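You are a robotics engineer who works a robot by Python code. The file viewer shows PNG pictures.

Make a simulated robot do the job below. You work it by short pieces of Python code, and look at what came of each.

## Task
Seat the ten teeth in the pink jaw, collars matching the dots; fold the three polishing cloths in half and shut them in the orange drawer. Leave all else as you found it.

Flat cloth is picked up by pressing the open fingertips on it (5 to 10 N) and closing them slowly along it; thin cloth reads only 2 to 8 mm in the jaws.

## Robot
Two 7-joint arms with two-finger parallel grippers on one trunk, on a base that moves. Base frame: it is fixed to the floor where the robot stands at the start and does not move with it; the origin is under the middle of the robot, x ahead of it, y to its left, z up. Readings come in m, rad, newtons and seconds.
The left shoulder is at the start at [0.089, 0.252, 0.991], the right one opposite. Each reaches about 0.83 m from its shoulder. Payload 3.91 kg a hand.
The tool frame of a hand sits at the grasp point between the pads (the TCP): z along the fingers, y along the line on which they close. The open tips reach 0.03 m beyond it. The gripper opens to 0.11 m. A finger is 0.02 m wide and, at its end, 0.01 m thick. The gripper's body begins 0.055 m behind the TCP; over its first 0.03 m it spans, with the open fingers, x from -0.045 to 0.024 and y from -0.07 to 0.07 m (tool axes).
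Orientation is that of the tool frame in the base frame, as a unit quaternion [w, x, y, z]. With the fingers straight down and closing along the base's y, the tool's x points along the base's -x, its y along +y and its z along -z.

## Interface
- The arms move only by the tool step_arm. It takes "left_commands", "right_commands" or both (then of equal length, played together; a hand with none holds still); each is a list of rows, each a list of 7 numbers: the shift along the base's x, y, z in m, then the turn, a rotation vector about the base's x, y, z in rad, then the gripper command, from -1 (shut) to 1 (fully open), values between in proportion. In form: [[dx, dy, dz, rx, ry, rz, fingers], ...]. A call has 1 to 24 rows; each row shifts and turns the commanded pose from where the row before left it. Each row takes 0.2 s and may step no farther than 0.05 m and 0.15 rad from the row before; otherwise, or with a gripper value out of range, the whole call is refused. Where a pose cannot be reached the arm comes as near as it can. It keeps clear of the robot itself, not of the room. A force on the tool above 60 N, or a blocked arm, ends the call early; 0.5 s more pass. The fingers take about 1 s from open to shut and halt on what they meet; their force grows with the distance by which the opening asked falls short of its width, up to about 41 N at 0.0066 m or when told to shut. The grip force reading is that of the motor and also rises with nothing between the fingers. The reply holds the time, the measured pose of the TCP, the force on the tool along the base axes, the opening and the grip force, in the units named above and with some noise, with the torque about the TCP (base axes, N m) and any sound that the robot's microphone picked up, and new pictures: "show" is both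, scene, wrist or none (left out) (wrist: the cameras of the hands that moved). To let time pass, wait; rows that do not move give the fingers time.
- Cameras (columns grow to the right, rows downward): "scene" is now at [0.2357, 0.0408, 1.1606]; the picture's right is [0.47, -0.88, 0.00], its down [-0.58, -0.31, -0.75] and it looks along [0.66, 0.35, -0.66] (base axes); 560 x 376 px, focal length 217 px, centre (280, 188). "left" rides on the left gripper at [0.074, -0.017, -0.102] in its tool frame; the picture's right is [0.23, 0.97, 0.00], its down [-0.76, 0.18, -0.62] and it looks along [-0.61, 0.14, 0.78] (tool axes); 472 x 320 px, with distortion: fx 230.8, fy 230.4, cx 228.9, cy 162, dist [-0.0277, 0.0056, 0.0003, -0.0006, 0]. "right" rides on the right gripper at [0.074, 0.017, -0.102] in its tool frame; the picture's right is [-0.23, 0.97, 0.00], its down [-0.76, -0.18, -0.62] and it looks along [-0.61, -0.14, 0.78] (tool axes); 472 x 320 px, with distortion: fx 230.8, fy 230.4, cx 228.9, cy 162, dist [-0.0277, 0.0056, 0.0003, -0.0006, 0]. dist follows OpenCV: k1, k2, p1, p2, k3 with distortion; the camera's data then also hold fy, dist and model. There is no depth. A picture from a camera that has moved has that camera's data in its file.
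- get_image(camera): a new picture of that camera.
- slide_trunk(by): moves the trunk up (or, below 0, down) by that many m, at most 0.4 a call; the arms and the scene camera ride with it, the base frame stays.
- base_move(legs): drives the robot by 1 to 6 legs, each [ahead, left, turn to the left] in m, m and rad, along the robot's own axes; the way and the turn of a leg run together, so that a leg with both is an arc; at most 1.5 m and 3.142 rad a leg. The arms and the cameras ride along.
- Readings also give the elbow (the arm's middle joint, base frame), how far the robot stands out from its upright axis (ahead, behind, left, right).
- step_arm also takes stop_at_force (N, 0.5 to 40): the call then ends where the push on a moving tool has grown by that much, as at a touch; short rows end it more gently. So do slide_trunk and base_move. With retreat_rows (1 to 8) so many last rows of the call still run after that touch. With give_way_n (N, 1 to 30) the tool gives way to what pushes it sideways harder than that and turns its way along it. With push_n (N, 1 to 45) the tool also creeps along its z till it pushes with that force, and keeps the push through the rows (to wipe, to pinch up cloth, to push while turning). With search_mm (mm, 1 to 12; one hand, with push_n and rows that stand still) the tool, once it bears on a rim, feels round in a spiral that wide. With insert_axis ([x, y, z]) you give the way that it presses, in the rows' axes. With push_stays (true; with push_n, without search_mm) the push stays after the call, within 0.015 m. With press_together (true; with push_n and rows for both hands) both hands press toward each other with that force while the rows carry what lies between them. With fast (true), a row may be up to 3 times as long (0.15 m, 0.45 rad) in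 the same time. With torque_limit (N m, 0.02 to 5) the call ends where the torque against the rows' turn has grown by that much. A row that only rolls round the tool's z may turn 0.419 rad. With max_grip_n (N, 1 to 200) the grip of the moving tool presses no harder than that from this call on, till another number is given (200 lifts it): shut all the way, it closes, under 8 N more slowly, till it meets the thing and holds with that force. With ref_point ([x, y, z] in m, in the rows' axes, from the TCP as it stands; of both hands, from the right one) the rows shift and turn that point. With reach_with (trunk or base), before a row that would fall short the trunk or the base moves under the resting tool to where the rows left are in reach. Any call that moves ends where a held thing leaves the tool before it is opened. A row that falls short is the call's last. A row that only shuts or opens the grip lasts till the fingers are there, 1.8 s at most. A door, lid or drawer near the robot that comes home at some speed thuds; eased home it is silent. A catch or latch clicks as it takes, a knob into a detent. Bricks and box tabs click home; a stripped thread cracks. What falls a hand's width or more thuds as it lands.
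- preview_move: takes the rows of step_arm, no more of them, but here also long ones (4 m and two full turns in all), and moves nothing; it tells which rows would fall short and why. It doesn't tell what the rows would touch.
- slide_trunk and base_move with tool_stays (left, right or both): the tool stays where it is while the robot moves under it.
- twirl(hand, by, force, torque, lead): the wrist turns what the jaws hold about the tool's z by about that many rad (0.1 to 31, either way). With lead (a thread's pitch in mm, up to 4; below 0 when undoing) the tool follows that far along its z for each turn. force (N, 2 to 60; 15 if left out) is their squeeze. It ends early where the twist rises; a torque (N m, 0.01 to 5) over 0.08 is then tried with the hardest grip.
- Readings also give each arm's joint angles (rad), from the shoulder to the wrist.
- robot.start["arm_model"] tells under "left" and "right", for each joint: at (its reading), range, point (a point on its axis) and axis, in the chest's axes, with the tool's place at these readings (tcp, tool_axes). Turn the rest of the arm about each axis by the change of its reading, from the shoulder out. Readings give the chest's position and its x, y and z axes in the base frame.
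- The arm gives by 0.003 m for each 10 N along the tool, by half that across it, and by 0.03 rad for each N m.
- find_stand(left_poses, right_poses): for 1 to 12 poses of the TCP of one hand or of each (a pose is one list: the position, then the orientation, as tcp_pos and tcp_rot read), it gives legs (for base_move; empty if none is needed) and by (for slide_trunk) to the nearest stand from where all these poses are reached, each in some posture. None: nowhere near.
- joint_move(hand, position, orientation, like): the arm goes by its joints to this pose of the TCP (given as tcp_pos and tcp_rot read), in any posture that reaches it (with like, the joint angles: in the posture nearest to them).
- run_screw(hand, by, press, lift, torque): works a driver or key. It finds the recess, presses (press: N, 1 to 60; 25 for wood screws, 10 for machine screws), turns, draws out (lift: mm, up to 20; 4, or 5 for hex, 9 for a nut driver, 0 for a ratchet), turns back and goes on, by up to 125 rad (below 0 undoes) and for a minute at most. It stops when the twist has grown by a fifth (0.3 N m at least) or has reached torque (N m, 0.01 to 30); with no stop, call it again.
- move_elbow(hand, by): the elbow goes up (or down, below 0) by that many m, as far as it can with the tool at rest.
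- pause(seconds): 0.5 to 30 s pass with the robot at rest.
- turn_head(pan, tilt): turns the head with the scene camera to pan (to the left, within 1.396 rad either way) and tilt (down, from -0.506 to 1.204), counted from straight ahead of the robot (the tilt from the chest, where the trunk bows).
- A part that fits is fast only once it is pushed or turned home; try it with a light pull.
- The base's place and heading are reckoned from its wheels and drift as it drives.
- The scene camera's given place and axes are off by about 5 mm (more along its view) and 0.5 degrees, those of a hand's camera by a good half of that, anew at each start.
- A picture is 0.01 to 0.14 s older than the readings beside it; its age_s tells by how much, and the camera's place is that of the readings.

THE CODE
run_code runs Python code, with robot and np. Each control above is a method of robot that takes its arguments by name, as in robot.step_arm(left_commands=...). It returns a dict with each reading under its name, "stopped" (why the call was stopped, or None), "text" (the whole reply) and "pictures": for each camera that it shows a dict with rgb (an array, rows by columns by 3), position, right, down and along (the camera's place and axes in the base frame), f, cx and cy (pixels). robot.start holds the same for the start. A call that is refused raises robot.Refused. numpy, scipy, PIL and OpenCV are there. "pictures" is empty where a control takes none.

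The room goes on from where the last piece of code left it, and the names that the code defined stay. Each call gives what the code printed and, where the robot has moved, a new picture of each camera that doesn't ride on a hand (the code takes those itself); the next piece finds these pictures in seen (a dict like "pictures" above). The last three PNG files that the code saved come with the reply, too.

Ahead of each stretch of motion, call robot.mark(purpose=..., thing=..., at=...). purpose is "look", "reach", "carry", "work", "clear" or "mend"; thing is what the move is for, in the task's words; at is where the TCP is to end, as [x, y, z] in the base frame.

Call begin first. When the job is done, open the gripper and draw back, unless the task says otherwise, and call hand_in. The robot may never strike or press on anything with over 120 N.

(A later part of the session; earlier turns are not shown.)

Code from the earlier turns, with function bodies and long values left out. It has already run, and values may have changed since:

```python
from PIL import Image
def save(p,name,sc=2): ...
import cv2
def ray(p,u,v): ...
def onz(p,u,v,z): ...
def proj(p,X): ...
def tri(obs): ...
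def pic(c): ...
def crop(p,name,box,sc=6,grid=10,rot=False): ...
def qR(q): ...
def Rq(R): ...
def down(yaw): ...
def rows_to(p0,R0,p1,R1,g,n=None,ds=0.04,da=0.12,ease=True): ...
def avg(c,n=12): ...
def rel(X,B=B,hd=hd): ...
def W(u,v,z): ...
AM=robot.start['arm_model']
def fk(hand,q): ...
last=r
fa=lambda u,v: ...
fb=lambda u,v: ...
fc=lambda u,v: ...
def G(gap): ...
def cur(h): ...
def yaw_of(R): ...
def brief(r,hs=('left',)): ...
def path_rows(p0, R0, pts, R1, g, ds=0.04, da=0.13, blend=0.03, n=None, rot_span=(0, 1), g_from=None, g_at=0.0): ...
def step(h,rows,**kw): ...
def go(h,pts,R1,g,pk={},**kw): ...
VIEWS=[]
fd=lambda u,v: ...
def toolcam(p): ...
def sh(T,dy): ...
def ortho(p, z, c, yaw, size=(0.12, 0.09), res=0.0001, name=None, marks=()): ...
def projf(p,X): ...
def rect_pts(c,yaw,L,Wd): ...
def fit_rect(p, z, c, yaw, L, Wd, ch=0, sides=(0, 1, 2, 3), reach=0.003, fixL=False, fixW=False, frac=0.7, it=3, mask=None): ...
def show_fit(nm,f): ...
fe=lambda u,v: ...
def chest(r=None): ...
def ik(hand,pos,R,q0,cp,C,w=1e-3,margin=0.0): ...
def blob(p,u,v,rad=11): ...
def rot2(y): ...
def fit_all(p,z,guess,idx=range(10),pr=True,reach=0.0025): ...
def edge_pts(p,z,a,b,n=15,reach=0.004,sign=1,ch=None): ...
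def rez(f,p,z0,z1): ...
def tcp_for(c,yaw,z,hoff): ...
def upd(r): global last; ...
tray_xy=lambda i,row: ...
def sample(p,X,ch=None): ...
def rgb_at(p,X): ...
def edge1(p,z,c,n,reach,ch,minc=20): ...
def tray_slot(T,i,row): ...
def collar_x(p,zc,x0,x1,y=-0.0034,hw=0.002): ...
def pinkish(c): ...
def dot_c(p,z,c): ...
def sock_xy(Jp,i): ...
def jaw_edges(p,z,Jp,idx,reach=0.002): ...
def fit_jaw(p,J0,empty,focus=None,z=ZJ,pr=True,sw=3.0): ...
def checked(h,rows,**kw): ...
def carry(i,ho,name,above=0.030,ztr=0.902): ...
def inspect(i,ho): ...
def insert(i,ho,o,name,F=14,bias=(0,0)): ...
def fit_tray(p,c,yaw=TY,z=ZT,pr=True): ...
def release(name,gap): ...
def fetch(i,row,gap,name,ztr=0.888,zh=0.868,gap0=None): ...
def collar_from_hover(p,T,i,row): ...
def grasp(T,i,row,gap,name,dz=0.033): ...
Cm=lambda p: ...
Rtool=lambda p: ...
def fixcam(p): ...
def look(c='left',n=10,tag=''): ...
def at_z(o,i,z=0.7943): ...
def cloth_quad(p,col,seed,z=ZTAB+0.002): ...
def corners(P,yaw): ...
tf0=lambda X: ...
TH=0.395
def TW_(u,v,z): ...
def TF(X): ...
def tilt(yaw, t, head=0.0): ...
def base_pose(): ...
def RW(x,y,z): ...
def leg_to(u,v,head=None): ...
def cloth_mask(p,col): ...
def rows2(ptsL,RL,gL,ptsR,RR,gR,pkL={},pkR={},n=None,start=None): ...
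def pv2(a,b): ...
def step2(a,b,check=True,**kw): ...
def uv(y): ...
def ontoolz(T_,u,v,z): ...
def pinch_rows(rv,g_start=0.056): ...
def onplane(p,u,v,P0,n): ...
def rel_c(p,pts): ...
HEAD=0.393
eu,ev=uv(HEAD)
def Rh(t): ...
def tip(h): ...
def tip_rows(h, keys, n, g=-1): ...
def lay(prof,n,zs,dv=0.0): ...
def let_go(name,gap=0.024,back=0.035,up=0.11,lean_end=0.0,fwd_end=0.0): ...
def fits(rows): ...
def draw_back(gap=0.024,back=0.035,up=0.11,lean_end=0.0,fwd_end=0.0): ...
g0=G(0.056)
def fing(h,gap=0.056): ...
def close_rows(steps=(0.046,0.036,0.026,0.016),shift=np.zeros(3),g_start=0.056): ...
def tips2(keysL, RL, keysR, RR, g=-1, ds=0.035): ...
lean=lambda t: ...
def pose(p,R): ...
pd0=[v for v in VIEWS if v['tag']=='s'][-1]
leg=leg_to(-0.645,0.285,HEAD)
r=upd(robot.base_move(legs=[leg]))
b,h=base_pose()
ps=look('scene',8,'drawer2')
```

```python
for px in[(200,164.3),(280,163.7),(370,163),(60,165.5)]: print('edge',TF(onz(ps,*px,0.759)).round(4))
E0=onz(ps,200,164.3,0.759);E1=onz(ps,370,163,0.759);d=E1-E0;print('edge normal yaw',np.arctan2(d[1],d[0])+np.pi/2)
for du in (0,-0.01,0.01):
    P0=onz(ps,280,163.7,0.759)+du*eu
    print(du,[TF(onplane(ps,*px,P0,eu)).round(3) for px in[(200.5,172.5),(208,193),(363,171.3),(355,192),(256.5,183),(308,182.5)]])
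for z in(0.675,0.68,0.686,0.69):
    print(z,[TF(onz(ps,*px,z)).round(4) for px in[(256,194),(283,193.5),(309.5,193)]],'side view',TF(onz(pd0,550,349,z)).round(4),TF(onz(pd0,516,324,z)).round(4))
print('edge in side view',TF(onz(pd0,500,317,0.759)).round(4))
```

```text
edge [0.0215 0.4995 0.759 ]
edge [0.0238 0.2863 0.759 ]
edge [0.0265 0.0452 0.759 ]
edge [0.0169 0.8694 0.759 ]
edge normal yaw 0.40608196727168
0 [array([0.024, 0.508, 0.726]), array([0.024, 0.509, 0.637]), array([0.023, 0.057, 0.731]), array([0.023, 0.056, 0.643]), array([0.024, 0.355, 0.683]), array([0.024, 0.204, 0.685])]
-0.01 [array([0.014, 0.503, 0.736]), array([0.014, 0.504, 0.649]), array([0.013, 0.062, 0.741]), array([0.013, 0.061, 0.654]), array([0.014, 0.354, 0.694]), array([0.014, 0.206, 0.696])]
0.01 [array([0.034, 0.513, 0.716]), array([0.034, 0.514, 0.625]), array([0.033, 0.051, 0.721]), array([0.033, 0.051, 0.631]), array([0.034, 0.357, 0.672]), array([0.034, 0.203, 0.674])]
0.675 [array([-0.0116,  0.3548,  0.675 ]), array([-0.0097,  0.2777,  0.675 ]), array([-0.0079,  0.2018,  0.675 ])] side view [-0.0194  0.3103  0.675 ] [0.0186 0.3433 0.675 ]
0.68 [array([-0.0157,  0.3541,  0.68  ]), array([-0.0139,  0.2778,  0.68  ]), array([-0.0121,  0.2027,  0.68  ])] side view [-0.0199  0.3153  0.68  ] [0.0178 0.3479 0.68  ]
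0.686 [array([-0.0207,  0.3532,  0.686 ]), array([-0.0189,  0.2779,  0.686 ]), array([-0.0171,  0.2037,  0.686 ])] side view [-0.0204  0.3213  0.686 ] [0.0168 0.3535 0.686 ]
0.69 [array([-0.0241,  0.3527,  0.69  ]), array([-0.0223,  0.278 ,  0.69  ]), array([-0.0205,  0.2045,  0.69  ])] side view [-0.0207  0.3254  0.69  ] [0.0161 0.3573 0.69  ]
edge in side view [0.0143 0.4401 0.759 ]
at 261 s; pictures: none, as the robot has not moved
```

```python
DY=0.406;du_=np.array([np.cos(DY),np.sin(DY),0]);dv_=np.array([-np.sin(DY),np.cos(DY),0])
RH=tilt(DY-np.pi/2,0.65,DY);zH=RH.apply([0,0,1])
BAR=TW_(-0.021,0.275,0.684)
pG=BAR-0.014*zH;pPre=pG-0.055*zH
p0,R0=cur('right')
rows=path_rows(p0,R0,[pPre-0.06*zH,pPre],RH,G(0.032),rot_span=(0,0.85))
full=rows+[[*map(float,0.055*zH),0,0,0,G(0.032)]]+[[*map(float,-0.04*du_),0,0,0,-1]]*6
print(len(rows),robot.preview_move(right_commands=full)['text'])
robot.mark(purpose='reach',thing='orange drawer handle',at=list(map(float,pG)))
r=checked('right',rows)
pr=look('right',5,'handle');save(pr,'r.png');ps2=look('scene',4,'handle')
```

```text
10 every row is in reach
right t 263.2 pos [0.5843, 0.3889, 0.7386] yaw -1.169 zax [ 0.555  0.235 -0.798] F [1.4, -0.4, 0.1] T [0.03, 0.15, 0.07] gap 0.0319 0.1 | stopped: None
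   > right joints allow a turn about the tool's z of: [3.491, -3.491]
at 263 s; pictures: scene, r.png
```

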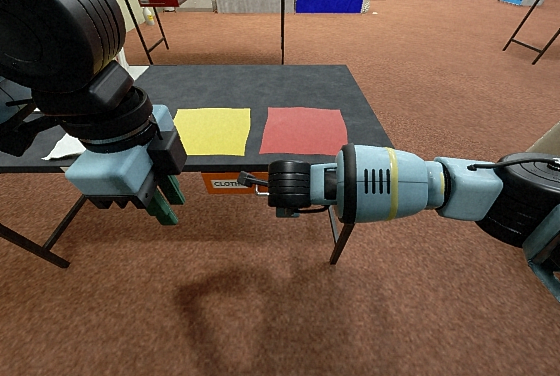

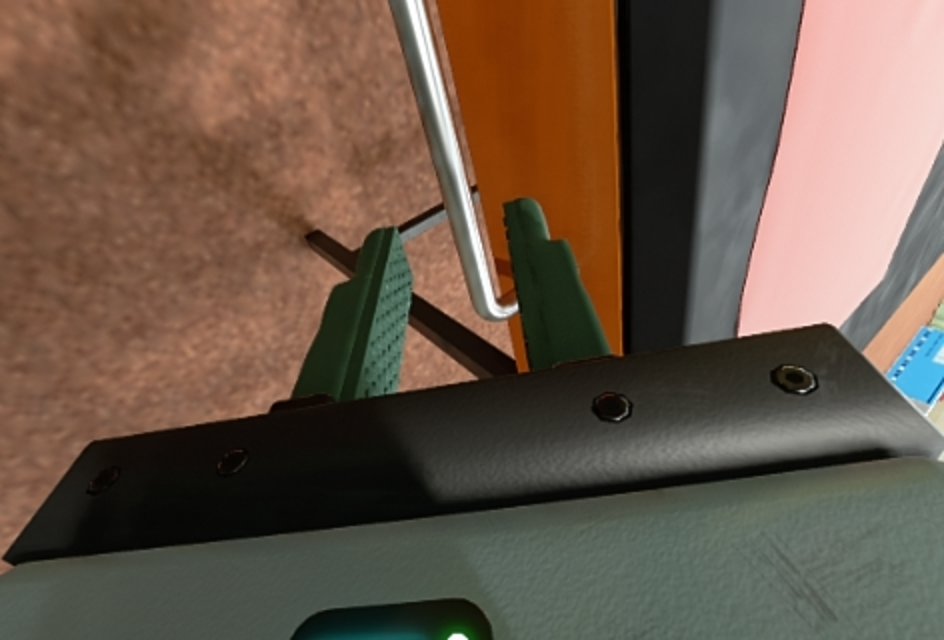

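```python
o1,d1=ray(ps,260,194);_,d2=ray(ps,306,193);n1=np.cross(d1,d2);n1/=np.linalg.norm(n1)
p,R=cur('right')
for px in[(203.5,2),(221.5,70),(241.5,145)]:
    X=onplane(pr,*px,o1,n1);print(TF(X).round(4),'tool',R.inv().apply(X-p).round(4))
for px in[(356,10),(348,160)]: print('table edge',TF(onz(pr,*px,0.7587)).round(4))
for px in[(401,10),(370,160)]: print('red edge',TF(onz(pr,*px,0.76)).round(4))
print(TF(onplane(pr,247,157,p+R.apply([0,0,0.069]),zH)))
```

```text
[-0.0288  0.3439  0.6956] tool [0.0688 0.0011 0.0547]
[-0.028   0.305   0.6959] tool [0.0298 0.0017 0.0548]
[-0.0257  0.2416  0.6954] tool [-0.0336  0.0028  0.0564]
table edge [0.0179 0.3253 0.7587]
table edge [0.0264 0.2226 0.7587]
red edge [0.0657 0.3146 0.76  ]
red edge [0.0617 0.1999 0.76  ]
[-0.0168  0.2184  0.6859]
at 263 s; pictures: none, as the robot has not moved
```

```python
yH=RH.apply([0,1,0]);print(yH@du_)
d=0.052*zH+0.002*yH
rows=[[*map(float,d*w),0,0,0,G(0.032)] for w in(0.4,0.35,0.25)]
robot.mark(purpose='reach',thing='orange drawer handle',at=list(map(float,cur('right')[0]+d)))
r=step('right',rows,stop_at_force=8)
pr2=look('right',5,'handle2');save(pr2,'r.png')
```

```text
0.796083798549056
right t 265.8 pos [0.6141, 0.4016, 0.6987] yaw -1.167 zax [ 0.555  0.236 -0.797] F [1.2, -0.5, 0.2] T [0.03, 0.15, 0.07] gap 0.0319 0.0 | stopped: None
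   > right joints allow a turn about the tool's z of: [3.491, -3.491]
at 266 s; pictures: scene, r.png
```

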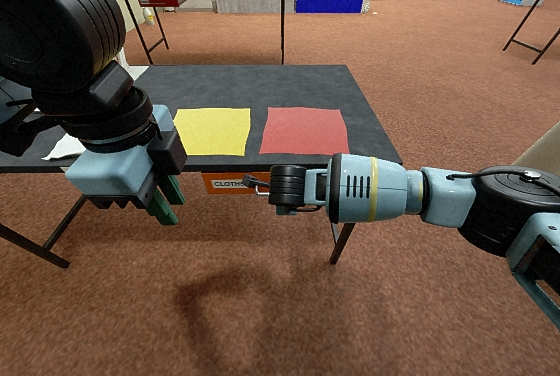

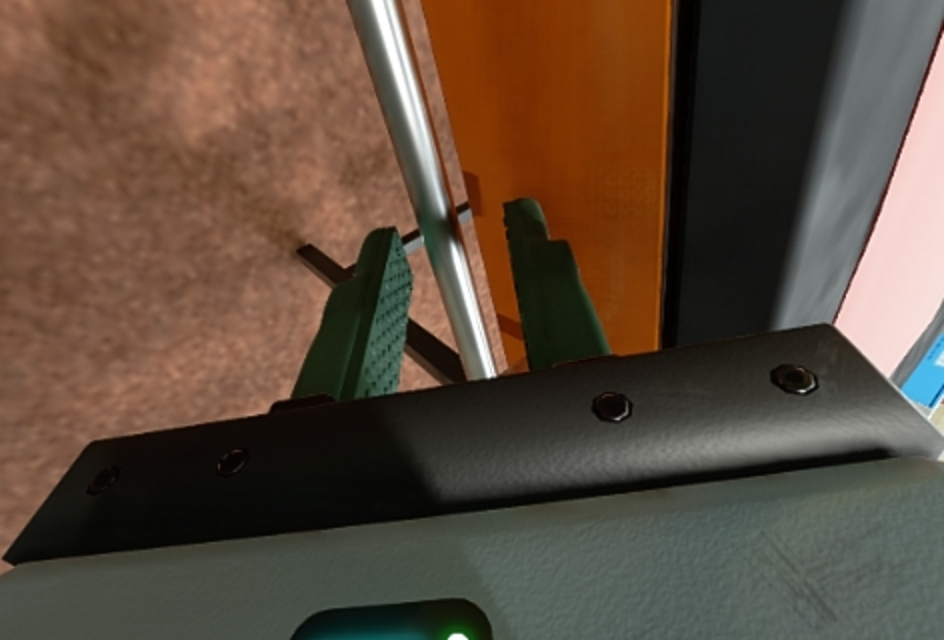

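```python
def barw(p,row,c0,c1):
    f=p['f32'][row-1:row+2,c0:c1].mean(0);s=(f[:,2]/(f[:,0]+1))  # blue/red: steel ~1, carpet ~0.5
    th=0.5*(np.median(s[:4])+0.97);i=np.where(s>th)[0];a,b=i[0],i[-1]
    xa=a-1+(th-s[a-1])/(s[a]-s[a-1]);xb=b+(s[b]-th)/(s[b]-s[b+1]);return c0+xa,c0+xb
out=[]
for p_,row,c0,c1 in((pr,5,185,222),(pr,40,192,228),(pr2,5,165,208),(pr2,40,175,216)):
    xa,xb=barw(p_,row,c0,c1);pp,RR=p_['tcp']
    A=[]
    for x in(xa,xb):
        o,d=ray(p_,x,row);dt=RR.inv().apply(d);A.append(np.arctan2(dt[1],dt[2]))
    ot=RR.inv().apply(o-pp);print(round(xa,1),round(xb,1),np.round(A,4),'width',round(A[1]-A[0],4),ot.round(4));out.append((A,ot))
w1=np.mean([o[0][1]-o[0][0] for o in out[:2]]);w2=np.mean([o[0][1]-o[0][0] for o in out[2:]])
dz=(cur('right')[0]-pr['tcp'][0])@zH;D2=dz/(w2/w1-1);print(dz,D2,'dia',D2*w2,'bar tool z',D2+out[2][1][2],'y',out[2][1][1]+D2*np.tan(np.mean(out[2][0])))
```

```text
197.1 212.1 [-0.1265 -0.0741] width 0.0524 [ 0.0747  0.0172 -0.1027]
207.5 220.5 [-0.1222 -0.0733] width 0.0489 [ 0.0747  0.0172 -0.1027]
178.7 198.0 [-0.1902 -0.1241] width 0.066 [ 0.0749  0.0174 -0.1026]
189.8 207.6 [-0.1892 -0.1226] width 0.0665 [ 0.0749  0.0174 -0.1026]
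0.05136767046509065 0.1667067520829646 dia 0.01105087948638691 bar tool z 0.06407271810542277 y -0.009036748496963488
at 266 s; pictures: none, as the robot has not moved
```

```python
robot.mark(purpose='work',thing='orange drawer',at=list(map(float,cur('right')[0]-0.22*du_)))
r=step('right',[[*map(float,0.002*zH-0.001*yH),0,0,0,G(0.016)],[0,0,0,0,0,0,-1]],max_grip_n=200)
PH0=cur('right')[0].copy()
if 0.005<r['right_finger_gap']<0.02:
    w=[0.004,0.008,0.014,0.02,0.022,0.022,0.02,0.012]
    r=step('right',[[*map(float,-x*du_),0,0,0,-1] for x in w],give_way_n=6)
    print('pulled',(PH0-cur('right')[0])@du_,(cur('right')[0]-PH0).round(4))
pr=look('right',3,'pull');save(pr,'r.png')
```

```text
right t 266.8 pos [0.6137, 0.4015, 0.6961] yaw -1.162 zax [ 0.554  0.236 -0.799] F [-0.1, -1.1, 0.2] T [-0.09, 0.1, 0.2] gap 0.0118 41.0 | stopped: None
   > right joints allow a turn about the tool's z of: [3.491, -3.491]
right t 268.9 pos [0.5035, 0.353, 0.6967] yaw -1.163 zax [ 0.559  0.24  -0.794] F [3.9, -0.7, 2.4] T [-0.06, -0.06, 0.23] gap 0.0118 41.5 | stopped: None
   > right joints allow a turn about the tool's z of: [3.142, -3.491]
pulled 0.12039608944683639 [-0.1102 -0.0485  0.0006]
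at 269 s; pictures: scene, r.png
```

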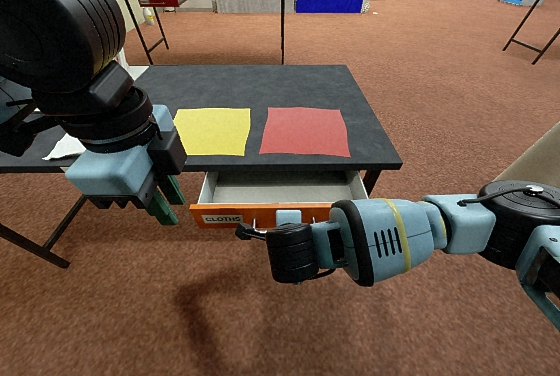

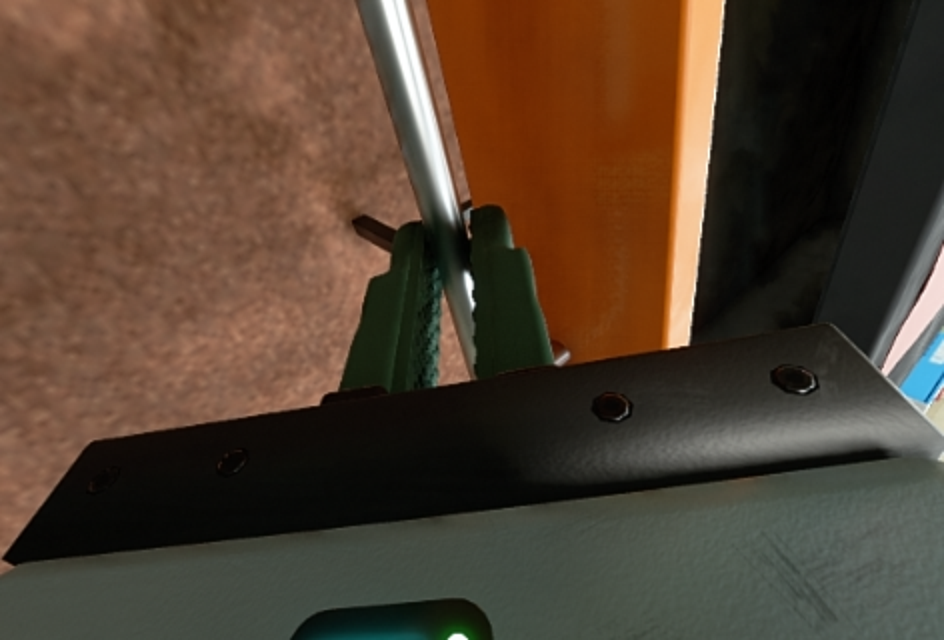

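```python
DY=0.412;du_=np.array([np.cos(DY),np.sin(DY),0]);dv_=np.array([-np.sin(DY),np.cos(DY),0])
rows=[[*map(float,-x*du_),0,0,0,-1] for x in [0.02,0.025,0.025,0.025,0.018]]
print(robot.preview_move(right_commands=rows)['text'])
r=step('right',rows,give_way_n=6,stop_at_force=12)
print('pulled',(PH0-cur('right')[0])@du_,(cur('right')[0]-PH0).round(4))
pr=look('right',3,'pull');save(pr,'r.png');ps=look('scene',5,'open');save(ps,'s.png')
```

```text
every row is in reach
right t 273.8 pos [0.3998, 0.3075, 0.6972] yaw -1.162 zax [ 0.562  0.242 -0.791] F [5.2, -1.6, 2.7] T [0.03, 0.09, 0.21] gap 0.0118 41.0 | stopped: None
   > right joints allow a turn about the tool's z of: [2.793, -2.793]
pulled 0.2336428471912371 [-0.2139 -0.094   0.0011]
at 274 s; pictures: scene, r.png, s.png
```

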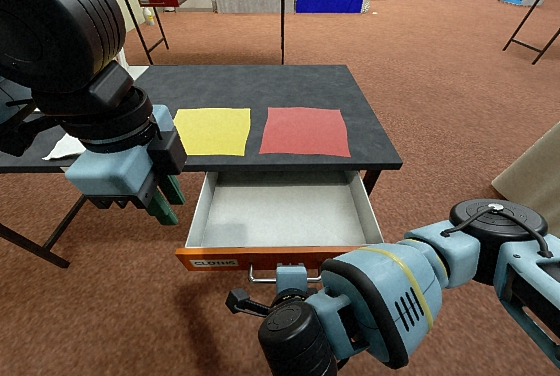

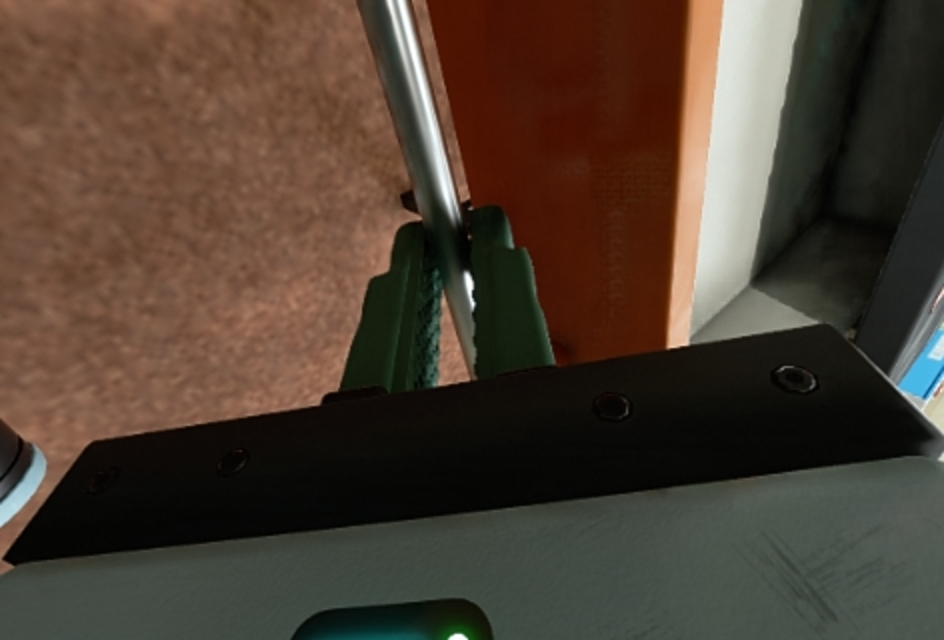

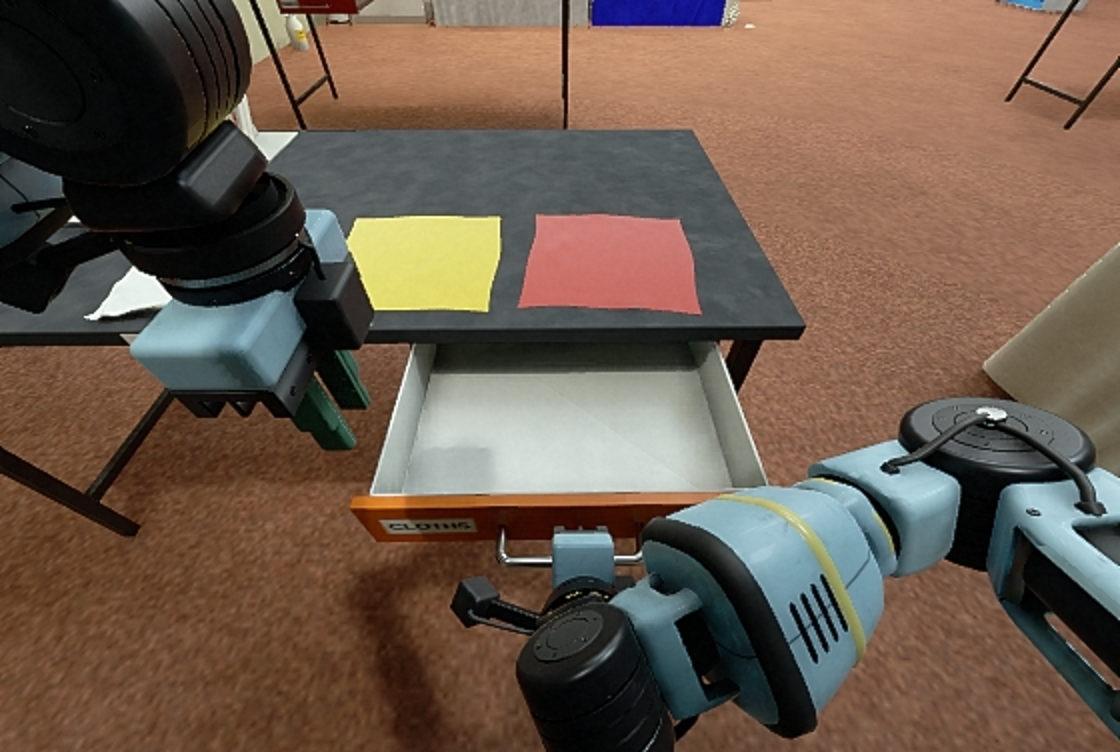

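```python
crop(ps,'c.png',(165,160,400,280),5)
ortho(ps,0.761,TW_(0.18,0.35,0),TH,size=(0.66,0.36),res=0.0006,name='o.png')
```

```text
at 274 s; pictures: c.png, o.png
```

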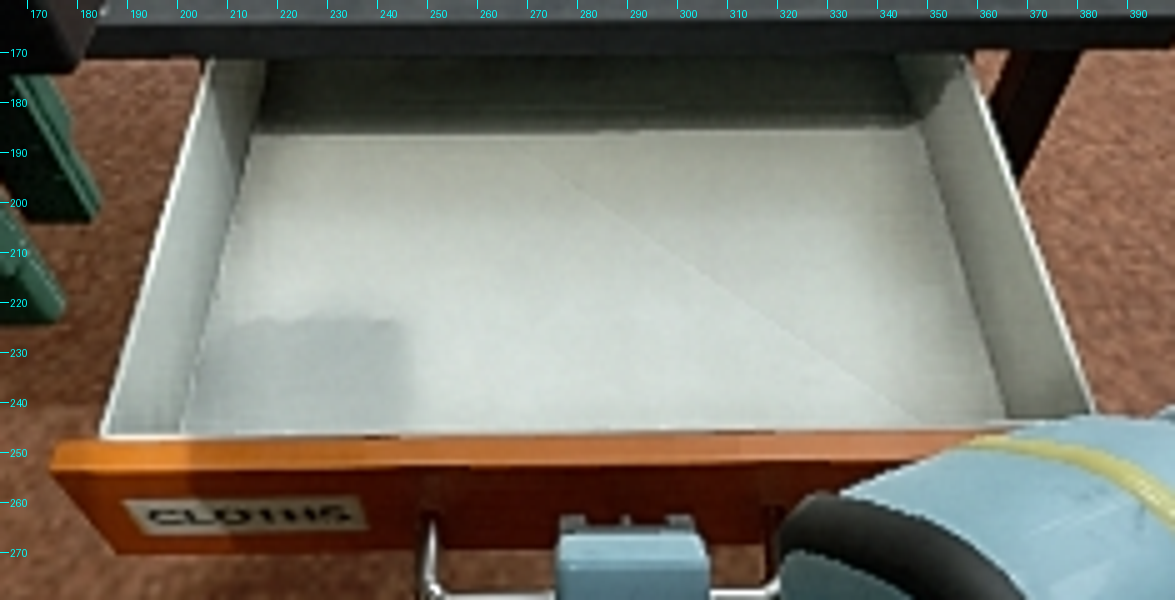

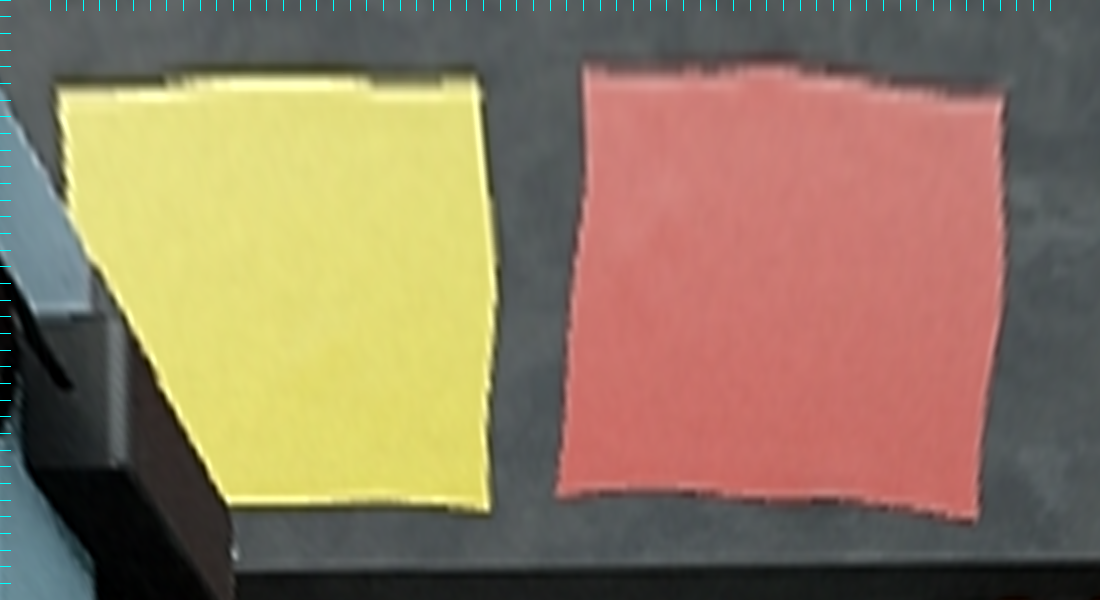

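```python
print('table edge',[TF(onz(ps,*px,0.759)).round(4) for px in[(200,164),(280,163.3),(370,162.7)]])
for z in(0.73,): print('front top',[TF(onz(ps,*px,z)).round(4) for px in[(176,247.5),(174.5,253.5),(340,245.5),(340,251.7)]])
for z in(0.715,0.72,0.725):
    print(z,'wall tops',[TF(onz(ps,*px,z))[:2].round(4) for px in[(205.5,173),(185.5,246),(357.5,172),(383,242)]])
for z in(0.64,0.645,0.65,0.655):
    print(z,'floor',[TF(onz(ps,*px,z))[:2].round(4) for px in[(214.5,188),(200.5,245),(349,187),(366,242)]])
print('red',[TF(onz(ps,*px,0.761))[:2].round(4) for px in[(268,107.5),(340,109.5),(350,157),(259,153.5)]])
```

```text
table edge [array([0.0214, 0.4988, 0.759 ]), array([0.0241, 0.2862, 0.759 ]), array([0.0264, 0.0456, 0.759 ])]
front top [array([-0.2026,  0.5023,  0.73  ]), array([-0.2158,  0.5012,  0.73  ]), array([-0.1982,  0.1607,  0.73  ]), array([-0.2119,  0.1632,  0.73  ])]
0.715 wall tops [array([0.0319, 0.4979]), array([-0.1918,  0.4906]), array([0.0358, 0.065 ]), array([-0.1825,  0.0605])]
0.72 wall tops [array([0.0269, 0.4955]), array([-0.1943,  0.4882]), array([0.0308, 0.0675]), array([-0.1851,  0.0631])]
0.725 wall tops [array([0.0218, 0.493 ]), array([-0.1968,  0.4859]), array([0.0257, 0.0701]), array([-0.1876,  0.0657])]
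0.64 floor [array([0.0411, 0.4911]), array([-0.1519,  0.4884]), array([0.0452, 0.0694]), array([-0.1437,  0.0654])]
0.645 floor [array([0.0367, 0.4891]), array([-0.1544,  0.4864]), array([0.0407, 0.0716]), array([-0.1462,  0.0675])]
0.65 floor [array([0.0323, 0.4871]), array([-0.1569,  0.4844]), array([0.0363, 0.0737]), array([-0.1488,  0.0697])]
0.655 floor [array([0.0279, 0.4851]), array([-0.1594,  0.4824]), array([0.0319, 0.0758]), array([-0.1514,  0.0719])]
red [array([0.3141, 0.3286]), array([0.3002, 0.0763]), array([0.0473, 0.0951]), array([0.0622, 0.3444])]
at 274 s; pictures: none, as the robot has not moved
```

```python
pl=look('left',5,'torso')
def overlay(p,name,sets,sc=2):
    o=cv2.resize(p['rgb'],None,fx=sc,fy=sc,interpolation=cv2.INTER_CUBIC).copy()
    for P,col,closed in sets:
        q=(projf(p,np.array(P,float))+0.5)*sc-0.5
        if len(q)==1: cv2.drawMarker(o,tuple(int(round(v)) for v in q[0]),col,cv2.MARKER_CROSS,12)
        else: cv2.polylines(o,[np.round(q).astype(np.int32)],closed,col,1)
    Image.fromarray(o).save(name)
sets=[([RW(x,y,0.684) for y in np.linspace(0.1,-0.15,6)],c,False) for x,c in((0.10,(255,0,0)),(0.14,(255,255,0)),(0.18,(0,255,0)),(0.22,(0,255,255)))]
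overlay(pl,'l.png',sets)
print(last['text'])
```

```text
t: 273.8
left_tcp_pos: [0.3682, 0.4746, 0.9203]
left_tcp_rot: [0.003, 0.555, 0.832, 0.002]
left_wrist_force: [-0.2, -0.1, 0.3]
left_wrist_torque: [0.02, -0.02, 0.0]
left_finger_gap: 0.0239
left_finger_force: 0.0
left_joint angles: [2.419, 0.717, -1.426, 2.131, 1.859, -1.719, -0.124]
left_elbow: [0.192, 0.7231, 1.0549]
right_tcp_pos: [0.3998, 0.3075, 0.6972]
right_tcp_rot: [0.178, 0.519, 0.791, 0.27]
right_wrist_force: [5.2, -1.6, 2.7]
right_wrist_torque: [0.03, 0.09, 0.21]
right_finger_gap: 0.0118
right_finger_force: 41.0
right_joint angles: [1.815, 0.227, -1.806, 2.258, -2.662, 1.866, 0.4]
right_elbow: [0.517, 0.05, 0.8608]
right joints allow a turn about the tool's z of: [2.793, -2.793]
trunk travel left (down, up): [-0.253, 0.262]
robot x, y, heading: [0.0374, 0.173, 0.398]
stands out: [0.48, 0.32, 0.52, 0.37]
chest position: [0.1074, 0.202, 1.0044]
chest axes: [[0.7452, 0.3111, -0.5898], [-0.3851, 0.9229, 0.0002], [0.5444, 0.227, 0.8075]]
head pan, tilt: [0.0, 0.85]
at 274 s; pictures: l.png
```

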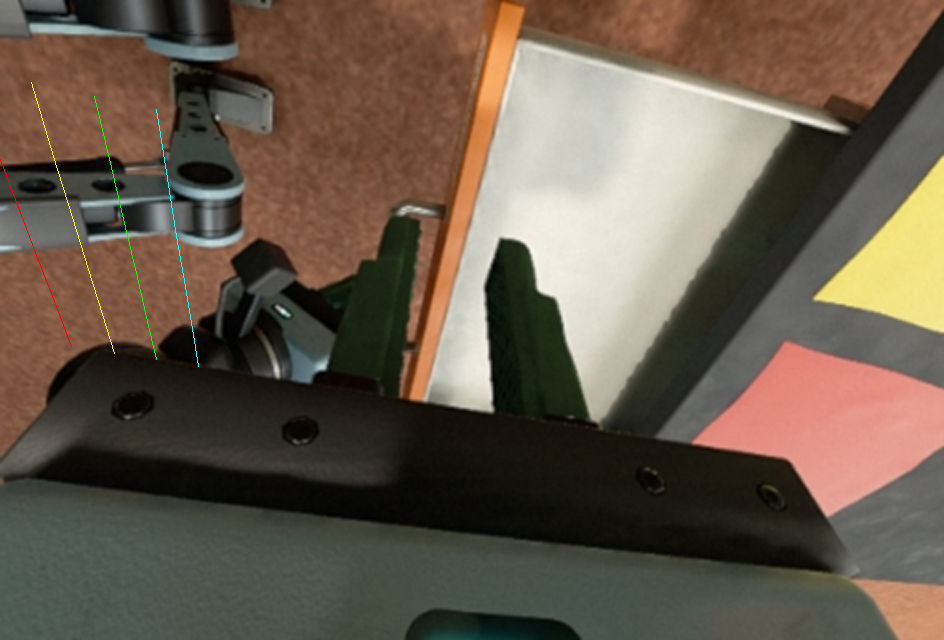

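```python
print([(i,v['tag']) for i,v in enumerate(VIEWS)][-16:])
vr0,vr1,vl1=VIEWS[128],VIEWS[130],VIEWS[131]
b0=np.array([0.1703,0.7689])
def rf(X): return np.r_[(X[:2]-b0)@rot2(0.393),X[2]].round(3)
X,e=tri([(vr0,130/2,270/2),(vr1,135/2,62/2),(vl1,208/2,207/2)]);print(rf(X),e)
X,e=tri([(vr0,130/2,270/2),(vl1,208/2,207/2)]);print(rf(X),e)
# thigh's upper edge: left camera ray through the thigh at the picture's left edge, on the knee's side plane
ey=np.r_[rot2(0.393)@[0,1],0]
for px in[(0,103),(0,120),(50,103),(100,100)]: print(px,rf(onplane(vl1,*px,X,ey)))
```

```text
[(125, ''), (126, 's'), (127, 'l'), (128, 'r'), (129, 's'), (130, 'r'), (131, 'l'), (132, 'drawer'), (133, 'drawer2'), (134, 'handle'), (135, 'handle'), (136, 'handle2'), (137, 'pull'), (138, 'pull'), (139, 'open'), (140, 'torso')]
[ 0.132 -0.111  0.422] [0.0087, 0.003, 0.0063]
[ 0.136 -0.107  0.428] [0.0073, 0.0073]
(0, 103) [-0.069 -0.107  0.521]
(0, 120) [-0.024 -0.107  0.585]
(50, 103) [ 0.018 -0.107  0.48 ]
(100, 100) [ 0.113 -0.107  0.416]
at 274 s; pictures: none, as the robot has not moved
```

```python
ims=[cv2.resize(VIEWS[i]['rgb'][150:340,150:420],None,fx=1.5,fy=1.5) for i in (97,100,103,107,110,113,116,119,120)]
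for k,i in enumerate((97,100,103,107,110,113,116,119,120)): cv2.putText(ims[k],str(i),(5,20),0,0.7,(0,255,255),2)
Image.fromarray(np.vstack([np.hstack(ims[i:i+3]) for i in(0,3,6)])).save('m.png')
```

```text
at 274 s; pictures: m.png
```

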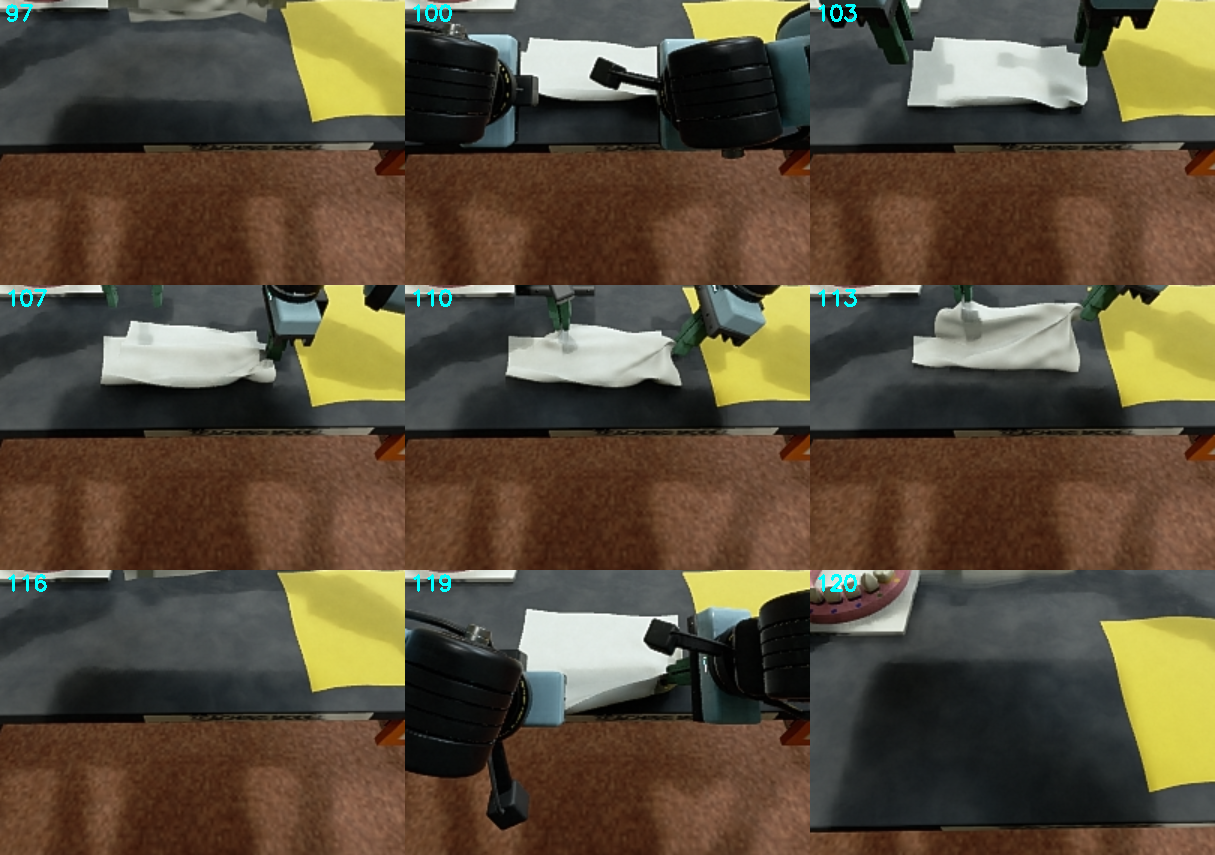

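```python
v=VIEWS[103]
im=ortho(v,0.763,TW_(0.14,0.78,0),TH,size=(0.36,0.22),res=0.00033,name='o.png')
o=np.clip((im-120)*2.2,0,255).astype(np.uint8);Image.fromarray(o).save('o2.png')
Image.fromarray(np.hstack([VIEWS[i]['rgb'] for i in(104,105)])).resize((1416,480)).save('m.png')
```

```text
at 274 s; pictures: o.png, o2.png, m.png
```

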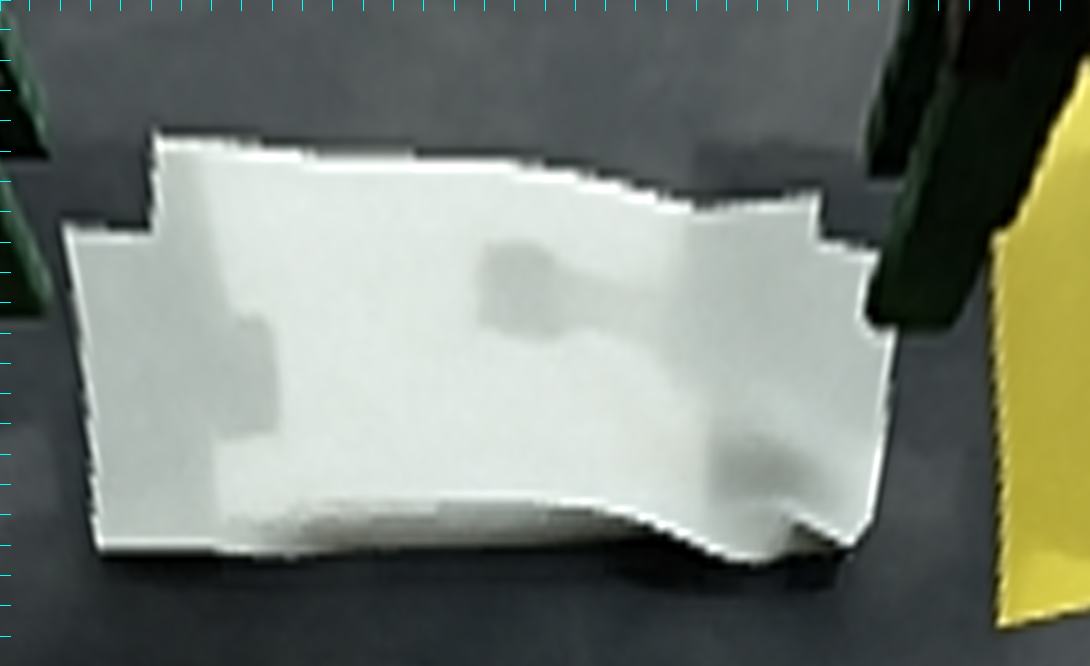

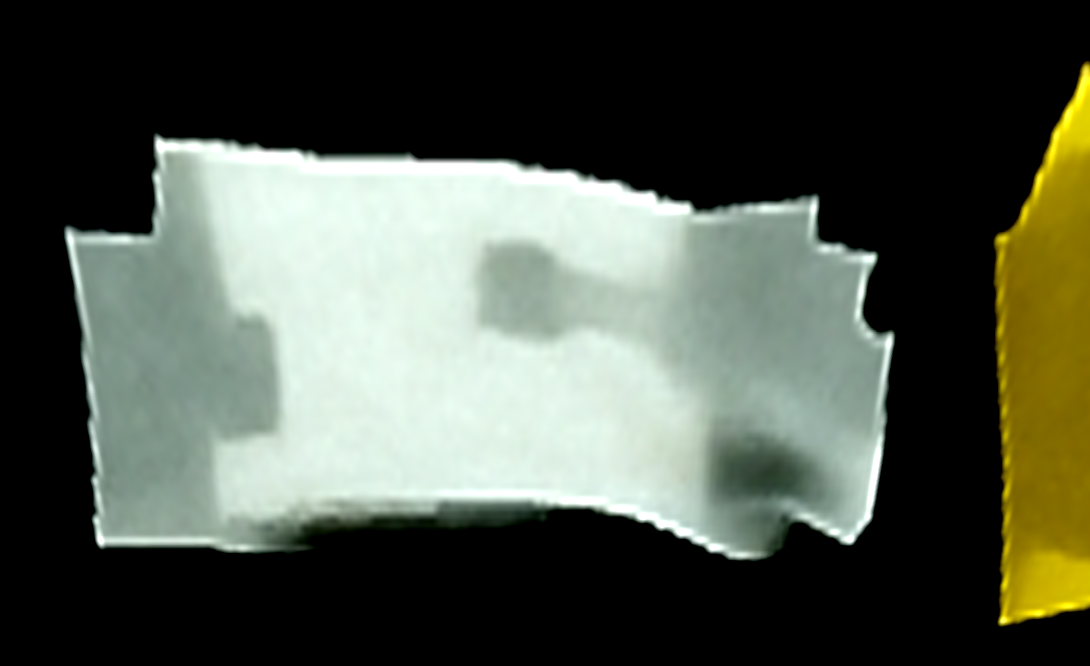

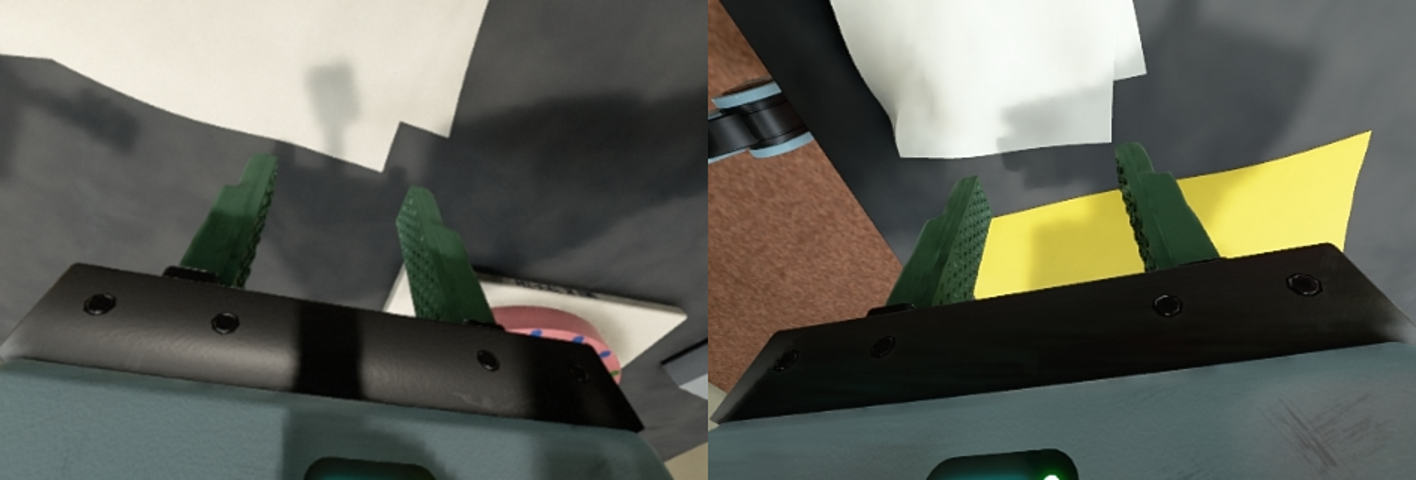

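```python
prd=VIEWS[138]
print('back corner',TF(onz(prd,826/2,215/2,0.644)).round(3),TF(onz(prd,862/2,60/2,0.644)).round(3),'floor right edge',TF(onz(prd,750/2,290/2,0.644)).round(3))
cp,C=chest();b,h=base_pose()
for hand,y in(('left',0.1),('right',-0.1)):
    q=np.array(last[hand+'_joint angles'])
    if hand=='right': q=np.array([2.419,0.717,-1.426,2.131,-1.859,1.719,-0.124])
    for x,z,l in[(0.68,0.79,0),(0.66,0.93,0),(0.6,0.93,0),(0.5,0.85,0),(0.45,0.80,0),(0.40,0.75,0.1),(0.36,0.70,0.2),(0.33,0.69,0.2),(0.33,0.69,0.0),(0.30,0.69,0.0),(0.33,0.8,0.0)]:
        q,e,el=ik(hand,RW(x,y,z),Rh(l),q,cp,C);print(hand,x,z,l,q.round(2),round(e,3),np.r_[(el[:2]-b)@rot2(h),el[2]].round(2))
print(AM['left']['range'])
```

```text
back corner [0.209 0.069 0.644] [0.191 0.218 0.644] floor right edge [0.061 0.062 0.644]
left 0.68 0.79 0 [ 2.2   0.16 -1.63  0.85  1.61 -1.53 -0.88] 0.0 [0.43 0.27 0.99]
left 0.66 0.93 0 [ 2.42  0.18 -1.56  0.91  1.71 -1.74 -0.83] 0.0 [0.42 0.28 1.06]
left 0.6 0.93 0 [ 2.43  0.34 -1.54  1.3   1.75 -1.73 -0.59] 0.0 [0.41 0.33 1.07]
left 0.5 0.85 0 [ 2.32  0.52 -1.58  1.83  1.69 -1.59 -0.26] 0.0 [0.39 0.39 1.03]
left 0.45 0.8 0 [ 2.25  0.56 -1.63  2.03  1.59 -1.52 -0.1 ] 0.0 [0.39 0.4  1.  ]
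left 0.4 0.75 0.1 [ 2.16  0.57 -1.72  2.25  1.34 -1.47  0.13] 0.0 [0.39 0.41 0.98]
left 0.36 0.7 0.2 [ 2.04  0.54 -1.83  2.38  1.03 -1.5   0.33] 0.0 [0.39 0.4  0.94]
left 0.33 0.69 0.2 [ 2.    0.51 -1.87  2.44  0.97 -1.54  0.42] 0.0 [0.39 0.39 0.92]
left 0.33 0.69 0.0 [ 1.99  0.55 -1.8   2.35  1.21 -1.46  0.26] 0.0 [0.38 0.4  0.92]
left 0.3 0.69 0.0 [ 1.97  0.53 -1.82  2.43  1.16 -1.49  0.37] 0.0 [0.38 0.39 0.92]
left 0.33 0.8 0.0 [ 2.19  0.56 -1.57  2.42  1.56 -1.58  0.29] 0.0 [0.39 0.4  0.99]
right 0.68 0.79 0 [ 2.13  0.15 -1.44  0.85 -1.71  1.61 -0.88] 0.0 [ 0.42 -0.27  0.97]
right 0.66 0.93 0 [ 2.33  0.17 -1.36  0.91 -1.61  1.83 -0.82] 0.0 [ 0.42 -0.28  1.04]
right 0.6 0.93 0 [ 2.3   0.32 -1.33  1.3  -1.55  1.86 -0.57] 0.0 [ 0.41 -0.33  1.03]
right 0.5 0.85 0 [ 2.15  0.5  -1.36  1.83 -1.57  1.76 -0.24] 0.0 [ 0.4  -0.39  0.98]
right 0.45 0.8 0 [ 2.05  0.55 -1.41  2.03 -1.65  1.7  -0.1 ] 0.0 [ 0.39 -0.4   0.95]
right 0.4 0.75 0.1 [ 1.96  0.58 -1.51  2.25 -1.88  1.65  0.08] 0.0 [ 0.38 -0.41  0.92]
right 0.36 0.7 0.2 [ 1.84  0.56 -1.64  2.38 -2.16  1.66  0.23] 0.0 [ 0.37 -0.4   0.89]
right 0.33 0.69 0.2 [ 1.8   0.55 -1.69  2.44 -2.23  1.69  0.32] 0.0 [ 0.37 -0.4   0.87]
right 0.33 0.69 0.0 [ 1.8   0.57 -1.61  2.35 -1.99  1.63  0.2 ] 0.0 [ 0.36 -0.41  0.87]
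right 0.3 0.69 0.0 [ 1.77  0.55 -1.63  2.43 -2.03  1.66  0.29] 0.0 [ 0.36 -0.4   0.87]
right 0.33 0.8 0.0 [ 1.99  0.54 -1.38  2.42 -1.63  1.76  0.29] 0.0 [ 0.39 -0.4   0.93]
[[-1.15192, 2.96706], [-0.40143, 2.56563], [-2.56563, 2.56563], [0.03491, 2.51327], [-2.86234, 2.86234], [-2.00713, 2.00713], [-3.00197, 3.00197]]
at 274 s; pictures: none, as the robot has not moved
```

```python
rows=[[*map(float,-x*du_),0,0,0,-1] for x in [0.018,0.018,0.012]]
pv=robot.preview_move(right_commands=rows)['text'];print(pv)
if pv.startswith('every'):
    robot.mark(purpose='work',thing='orange drawer',at=list(map(float,cur('right')[0]-0.048*du_)))
    r=step('right',rows,give_way_n=6,stop_at_force=12)
OPEN=(PH0-cur('right')[0])@du_;print('pulled',OPEN,(cur('right')[0]-PH0).round(4),last['right_joint angles'])
PH1,RH1=cur('right');print(TF(PH1))
```

```text
every row is in reach
right t 276.1 pos [0.3561, 0.2882, 0.6976] yaw -1.163 zax [ 0.562  0.242 -0.791] F [5.5, -2.0, 2.5] T [0.06, 0.02, 0.22] gap 0.0118 40.7 | stopped: None
   > right joints allow a turn about the tool's z of: [2.443, -2.443]
pulled 0.2814146540438939 [-0.2576 -0.1133  0.0015] [1.759, 0.162, -1.85, 2.344, -2.693, 2.005, 0.494]
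[-0.3115  0.2699  0.6976]
at 276 s; pictures: scene
```

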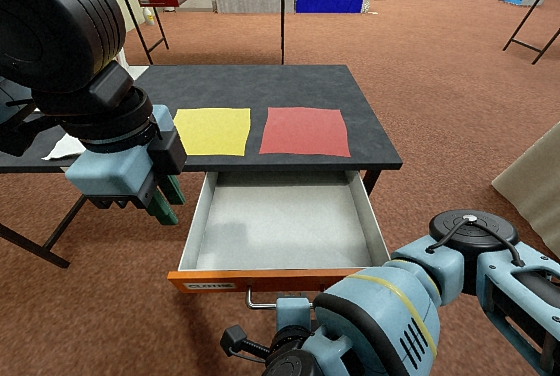

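```python
OFF={'left':np.array([-0.0008,-0.003,0]),'right':np.array([0.0056,0,0])}
def pinch_pts(c,yaw,row=0.0139,half=0.0972):
    e1=np.array([np.cos(yaw),np.sin(yaw),0]);e2=np.array([-np.sin(yaw),np.cos(yaw),0]);R=down(yaw-np.pi/2)
    return {h:np.r_[c[:2],0]+row*e1+s*half*e2-R.apply(OFF[h]) for h,s in(('left',1),('right',-1))},R
cR=TW_(0.176,0.207,0);yR=0.332
PP,RP=pinch_pts(cR,yR)
b,h=base_pose();goal=TW_(-0.475,0.24,0)[:2];shift=np.r_[goal-b,0];print('shift',shift)
tL=PP['left']-shift+[0,0,0.885]-0.02*eu;tR=PP['right']-shift+[0,0,0.885]-0.02*eu
p0,R0=cur('right');zt=R0.apply([0,0,1])
kR=[p0-0.024*zt+[0,0,0.004],p0-0.024*zt+[0,0,0.10]+0.02*eu,tR]
a,b_=rows2([tL],RP,g0,kR,RP,g0,pkR=dict(rot_span=(0.0,0.55),g_from=G(0.034),g_at=0.2,blend=0.05,ds=0.045))
print(len(a),pv2(a,b_));print(np.round(b_,3)[:5])
```

```text
shift [0.1793 0.0247 0.    ]
12 every row is in reach
[[-0.006 -0.003  0.016 -0.017  0.044 -0.005 -0.382]
 [-0.001 -0.001  0.034 -0.034  0.088 -0.01  -0.382]
 [ 0.01   0.003  0.041 -0.042  0.11  -0.013  0.018]
 [ 0.029  0.002  0.03  -0.042  0.11  -0.013  0.018]
 [ 0.041  0.001  0.012 -0.042  0.11  -0.013  0.018]]
at 276 s; pictures: scene
```

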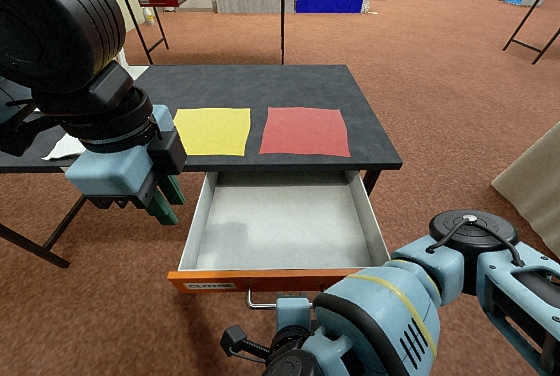

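```python
robot.mark(purpose='clear',thing='orange drawer handle',at=list(map(float,kR[1])))
r=step('right',[[0,0,0,0,0,0,G(0.034)]])
robot.mark(purpose='reach',thing='red polishing cloth',at=list(map(float,PP['right']+[0,0,0.79])))
r=step2(a,b_)
ps=look('scene',3,'x')
leg=leg_to(-0.475,0.24,HEAD);print(leg)
r=upd(robot.base_move(legs=[leg]));brief(r,('left','right'))
b,h=base_pose();print(TF(np.r_[b,0]),h)
ps=look('scene',8,'red');pl=look('left',5,'red');pr=look('right',5,'red');save(ps,'s.png');save(pl,'l.png');save(pr,'r.png')
```

```text
right t 277.1 pos [0.3559, 0.2881, 0.6977] yaw -1.163 zax [ 0.562  0.242 -0.791] F [1.3, -0.7, 0.0] T [0.08, 0.15, 0.1] gap 0.0338 0.0 | stopped: None
   > right joints allow a turn about the tool's z of: [2.443, -2.443]
left t 280.0 pos [0.6154, 0.484, 0.8841] yaw -1.243 zax [ 0.    -0.003 -1.   ] F [-0.1, -0.2, 0.3] T [0.01, -0.01, 0.0] gap 0.0559 0.0 | stopped: None
right t 280.0 pos [0.678, 0.2934, 0.8837] yaw -1.234 zax [-0.008 -0.004 -1.   ] F [-0.3, -0.3, 0.0] T [0.05, -0.03, 0.0] gap 0.0559 0.1 | stopped: None
   > left joints allow a turn about the tool's z of: [2.094, -3.84]
   > right joints allow a turn about the tool's z of: [3.665, -2.269]
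[0.17507161998412377, -0.04602603096522654, -0.0023064923763002065]
left t 281.8 pos [0.7932, 0.507, 0.8843] yaw -1.243 zax [ 0.002 -0.001 -1.   ] F [-0.3, 0.0, -0.3] T [0.0, -0.03, 0.0] gap 0.0559 0.0 | stopped: None
right t 281.8 pos [0.8552, 0.316, 0.8833] yaw -1.237 zax [-0.008 -0.004 -1.   ] F [0.1, -0.3, 0.5] T [0.04, 0.01, 0.0] gap 0.0559 0.1 | stopped: None
[-0.4771  0.2404  0.    ] 0.39328333574790014
at 282 s; pictures: scene, s.png, l.png, r.png
```

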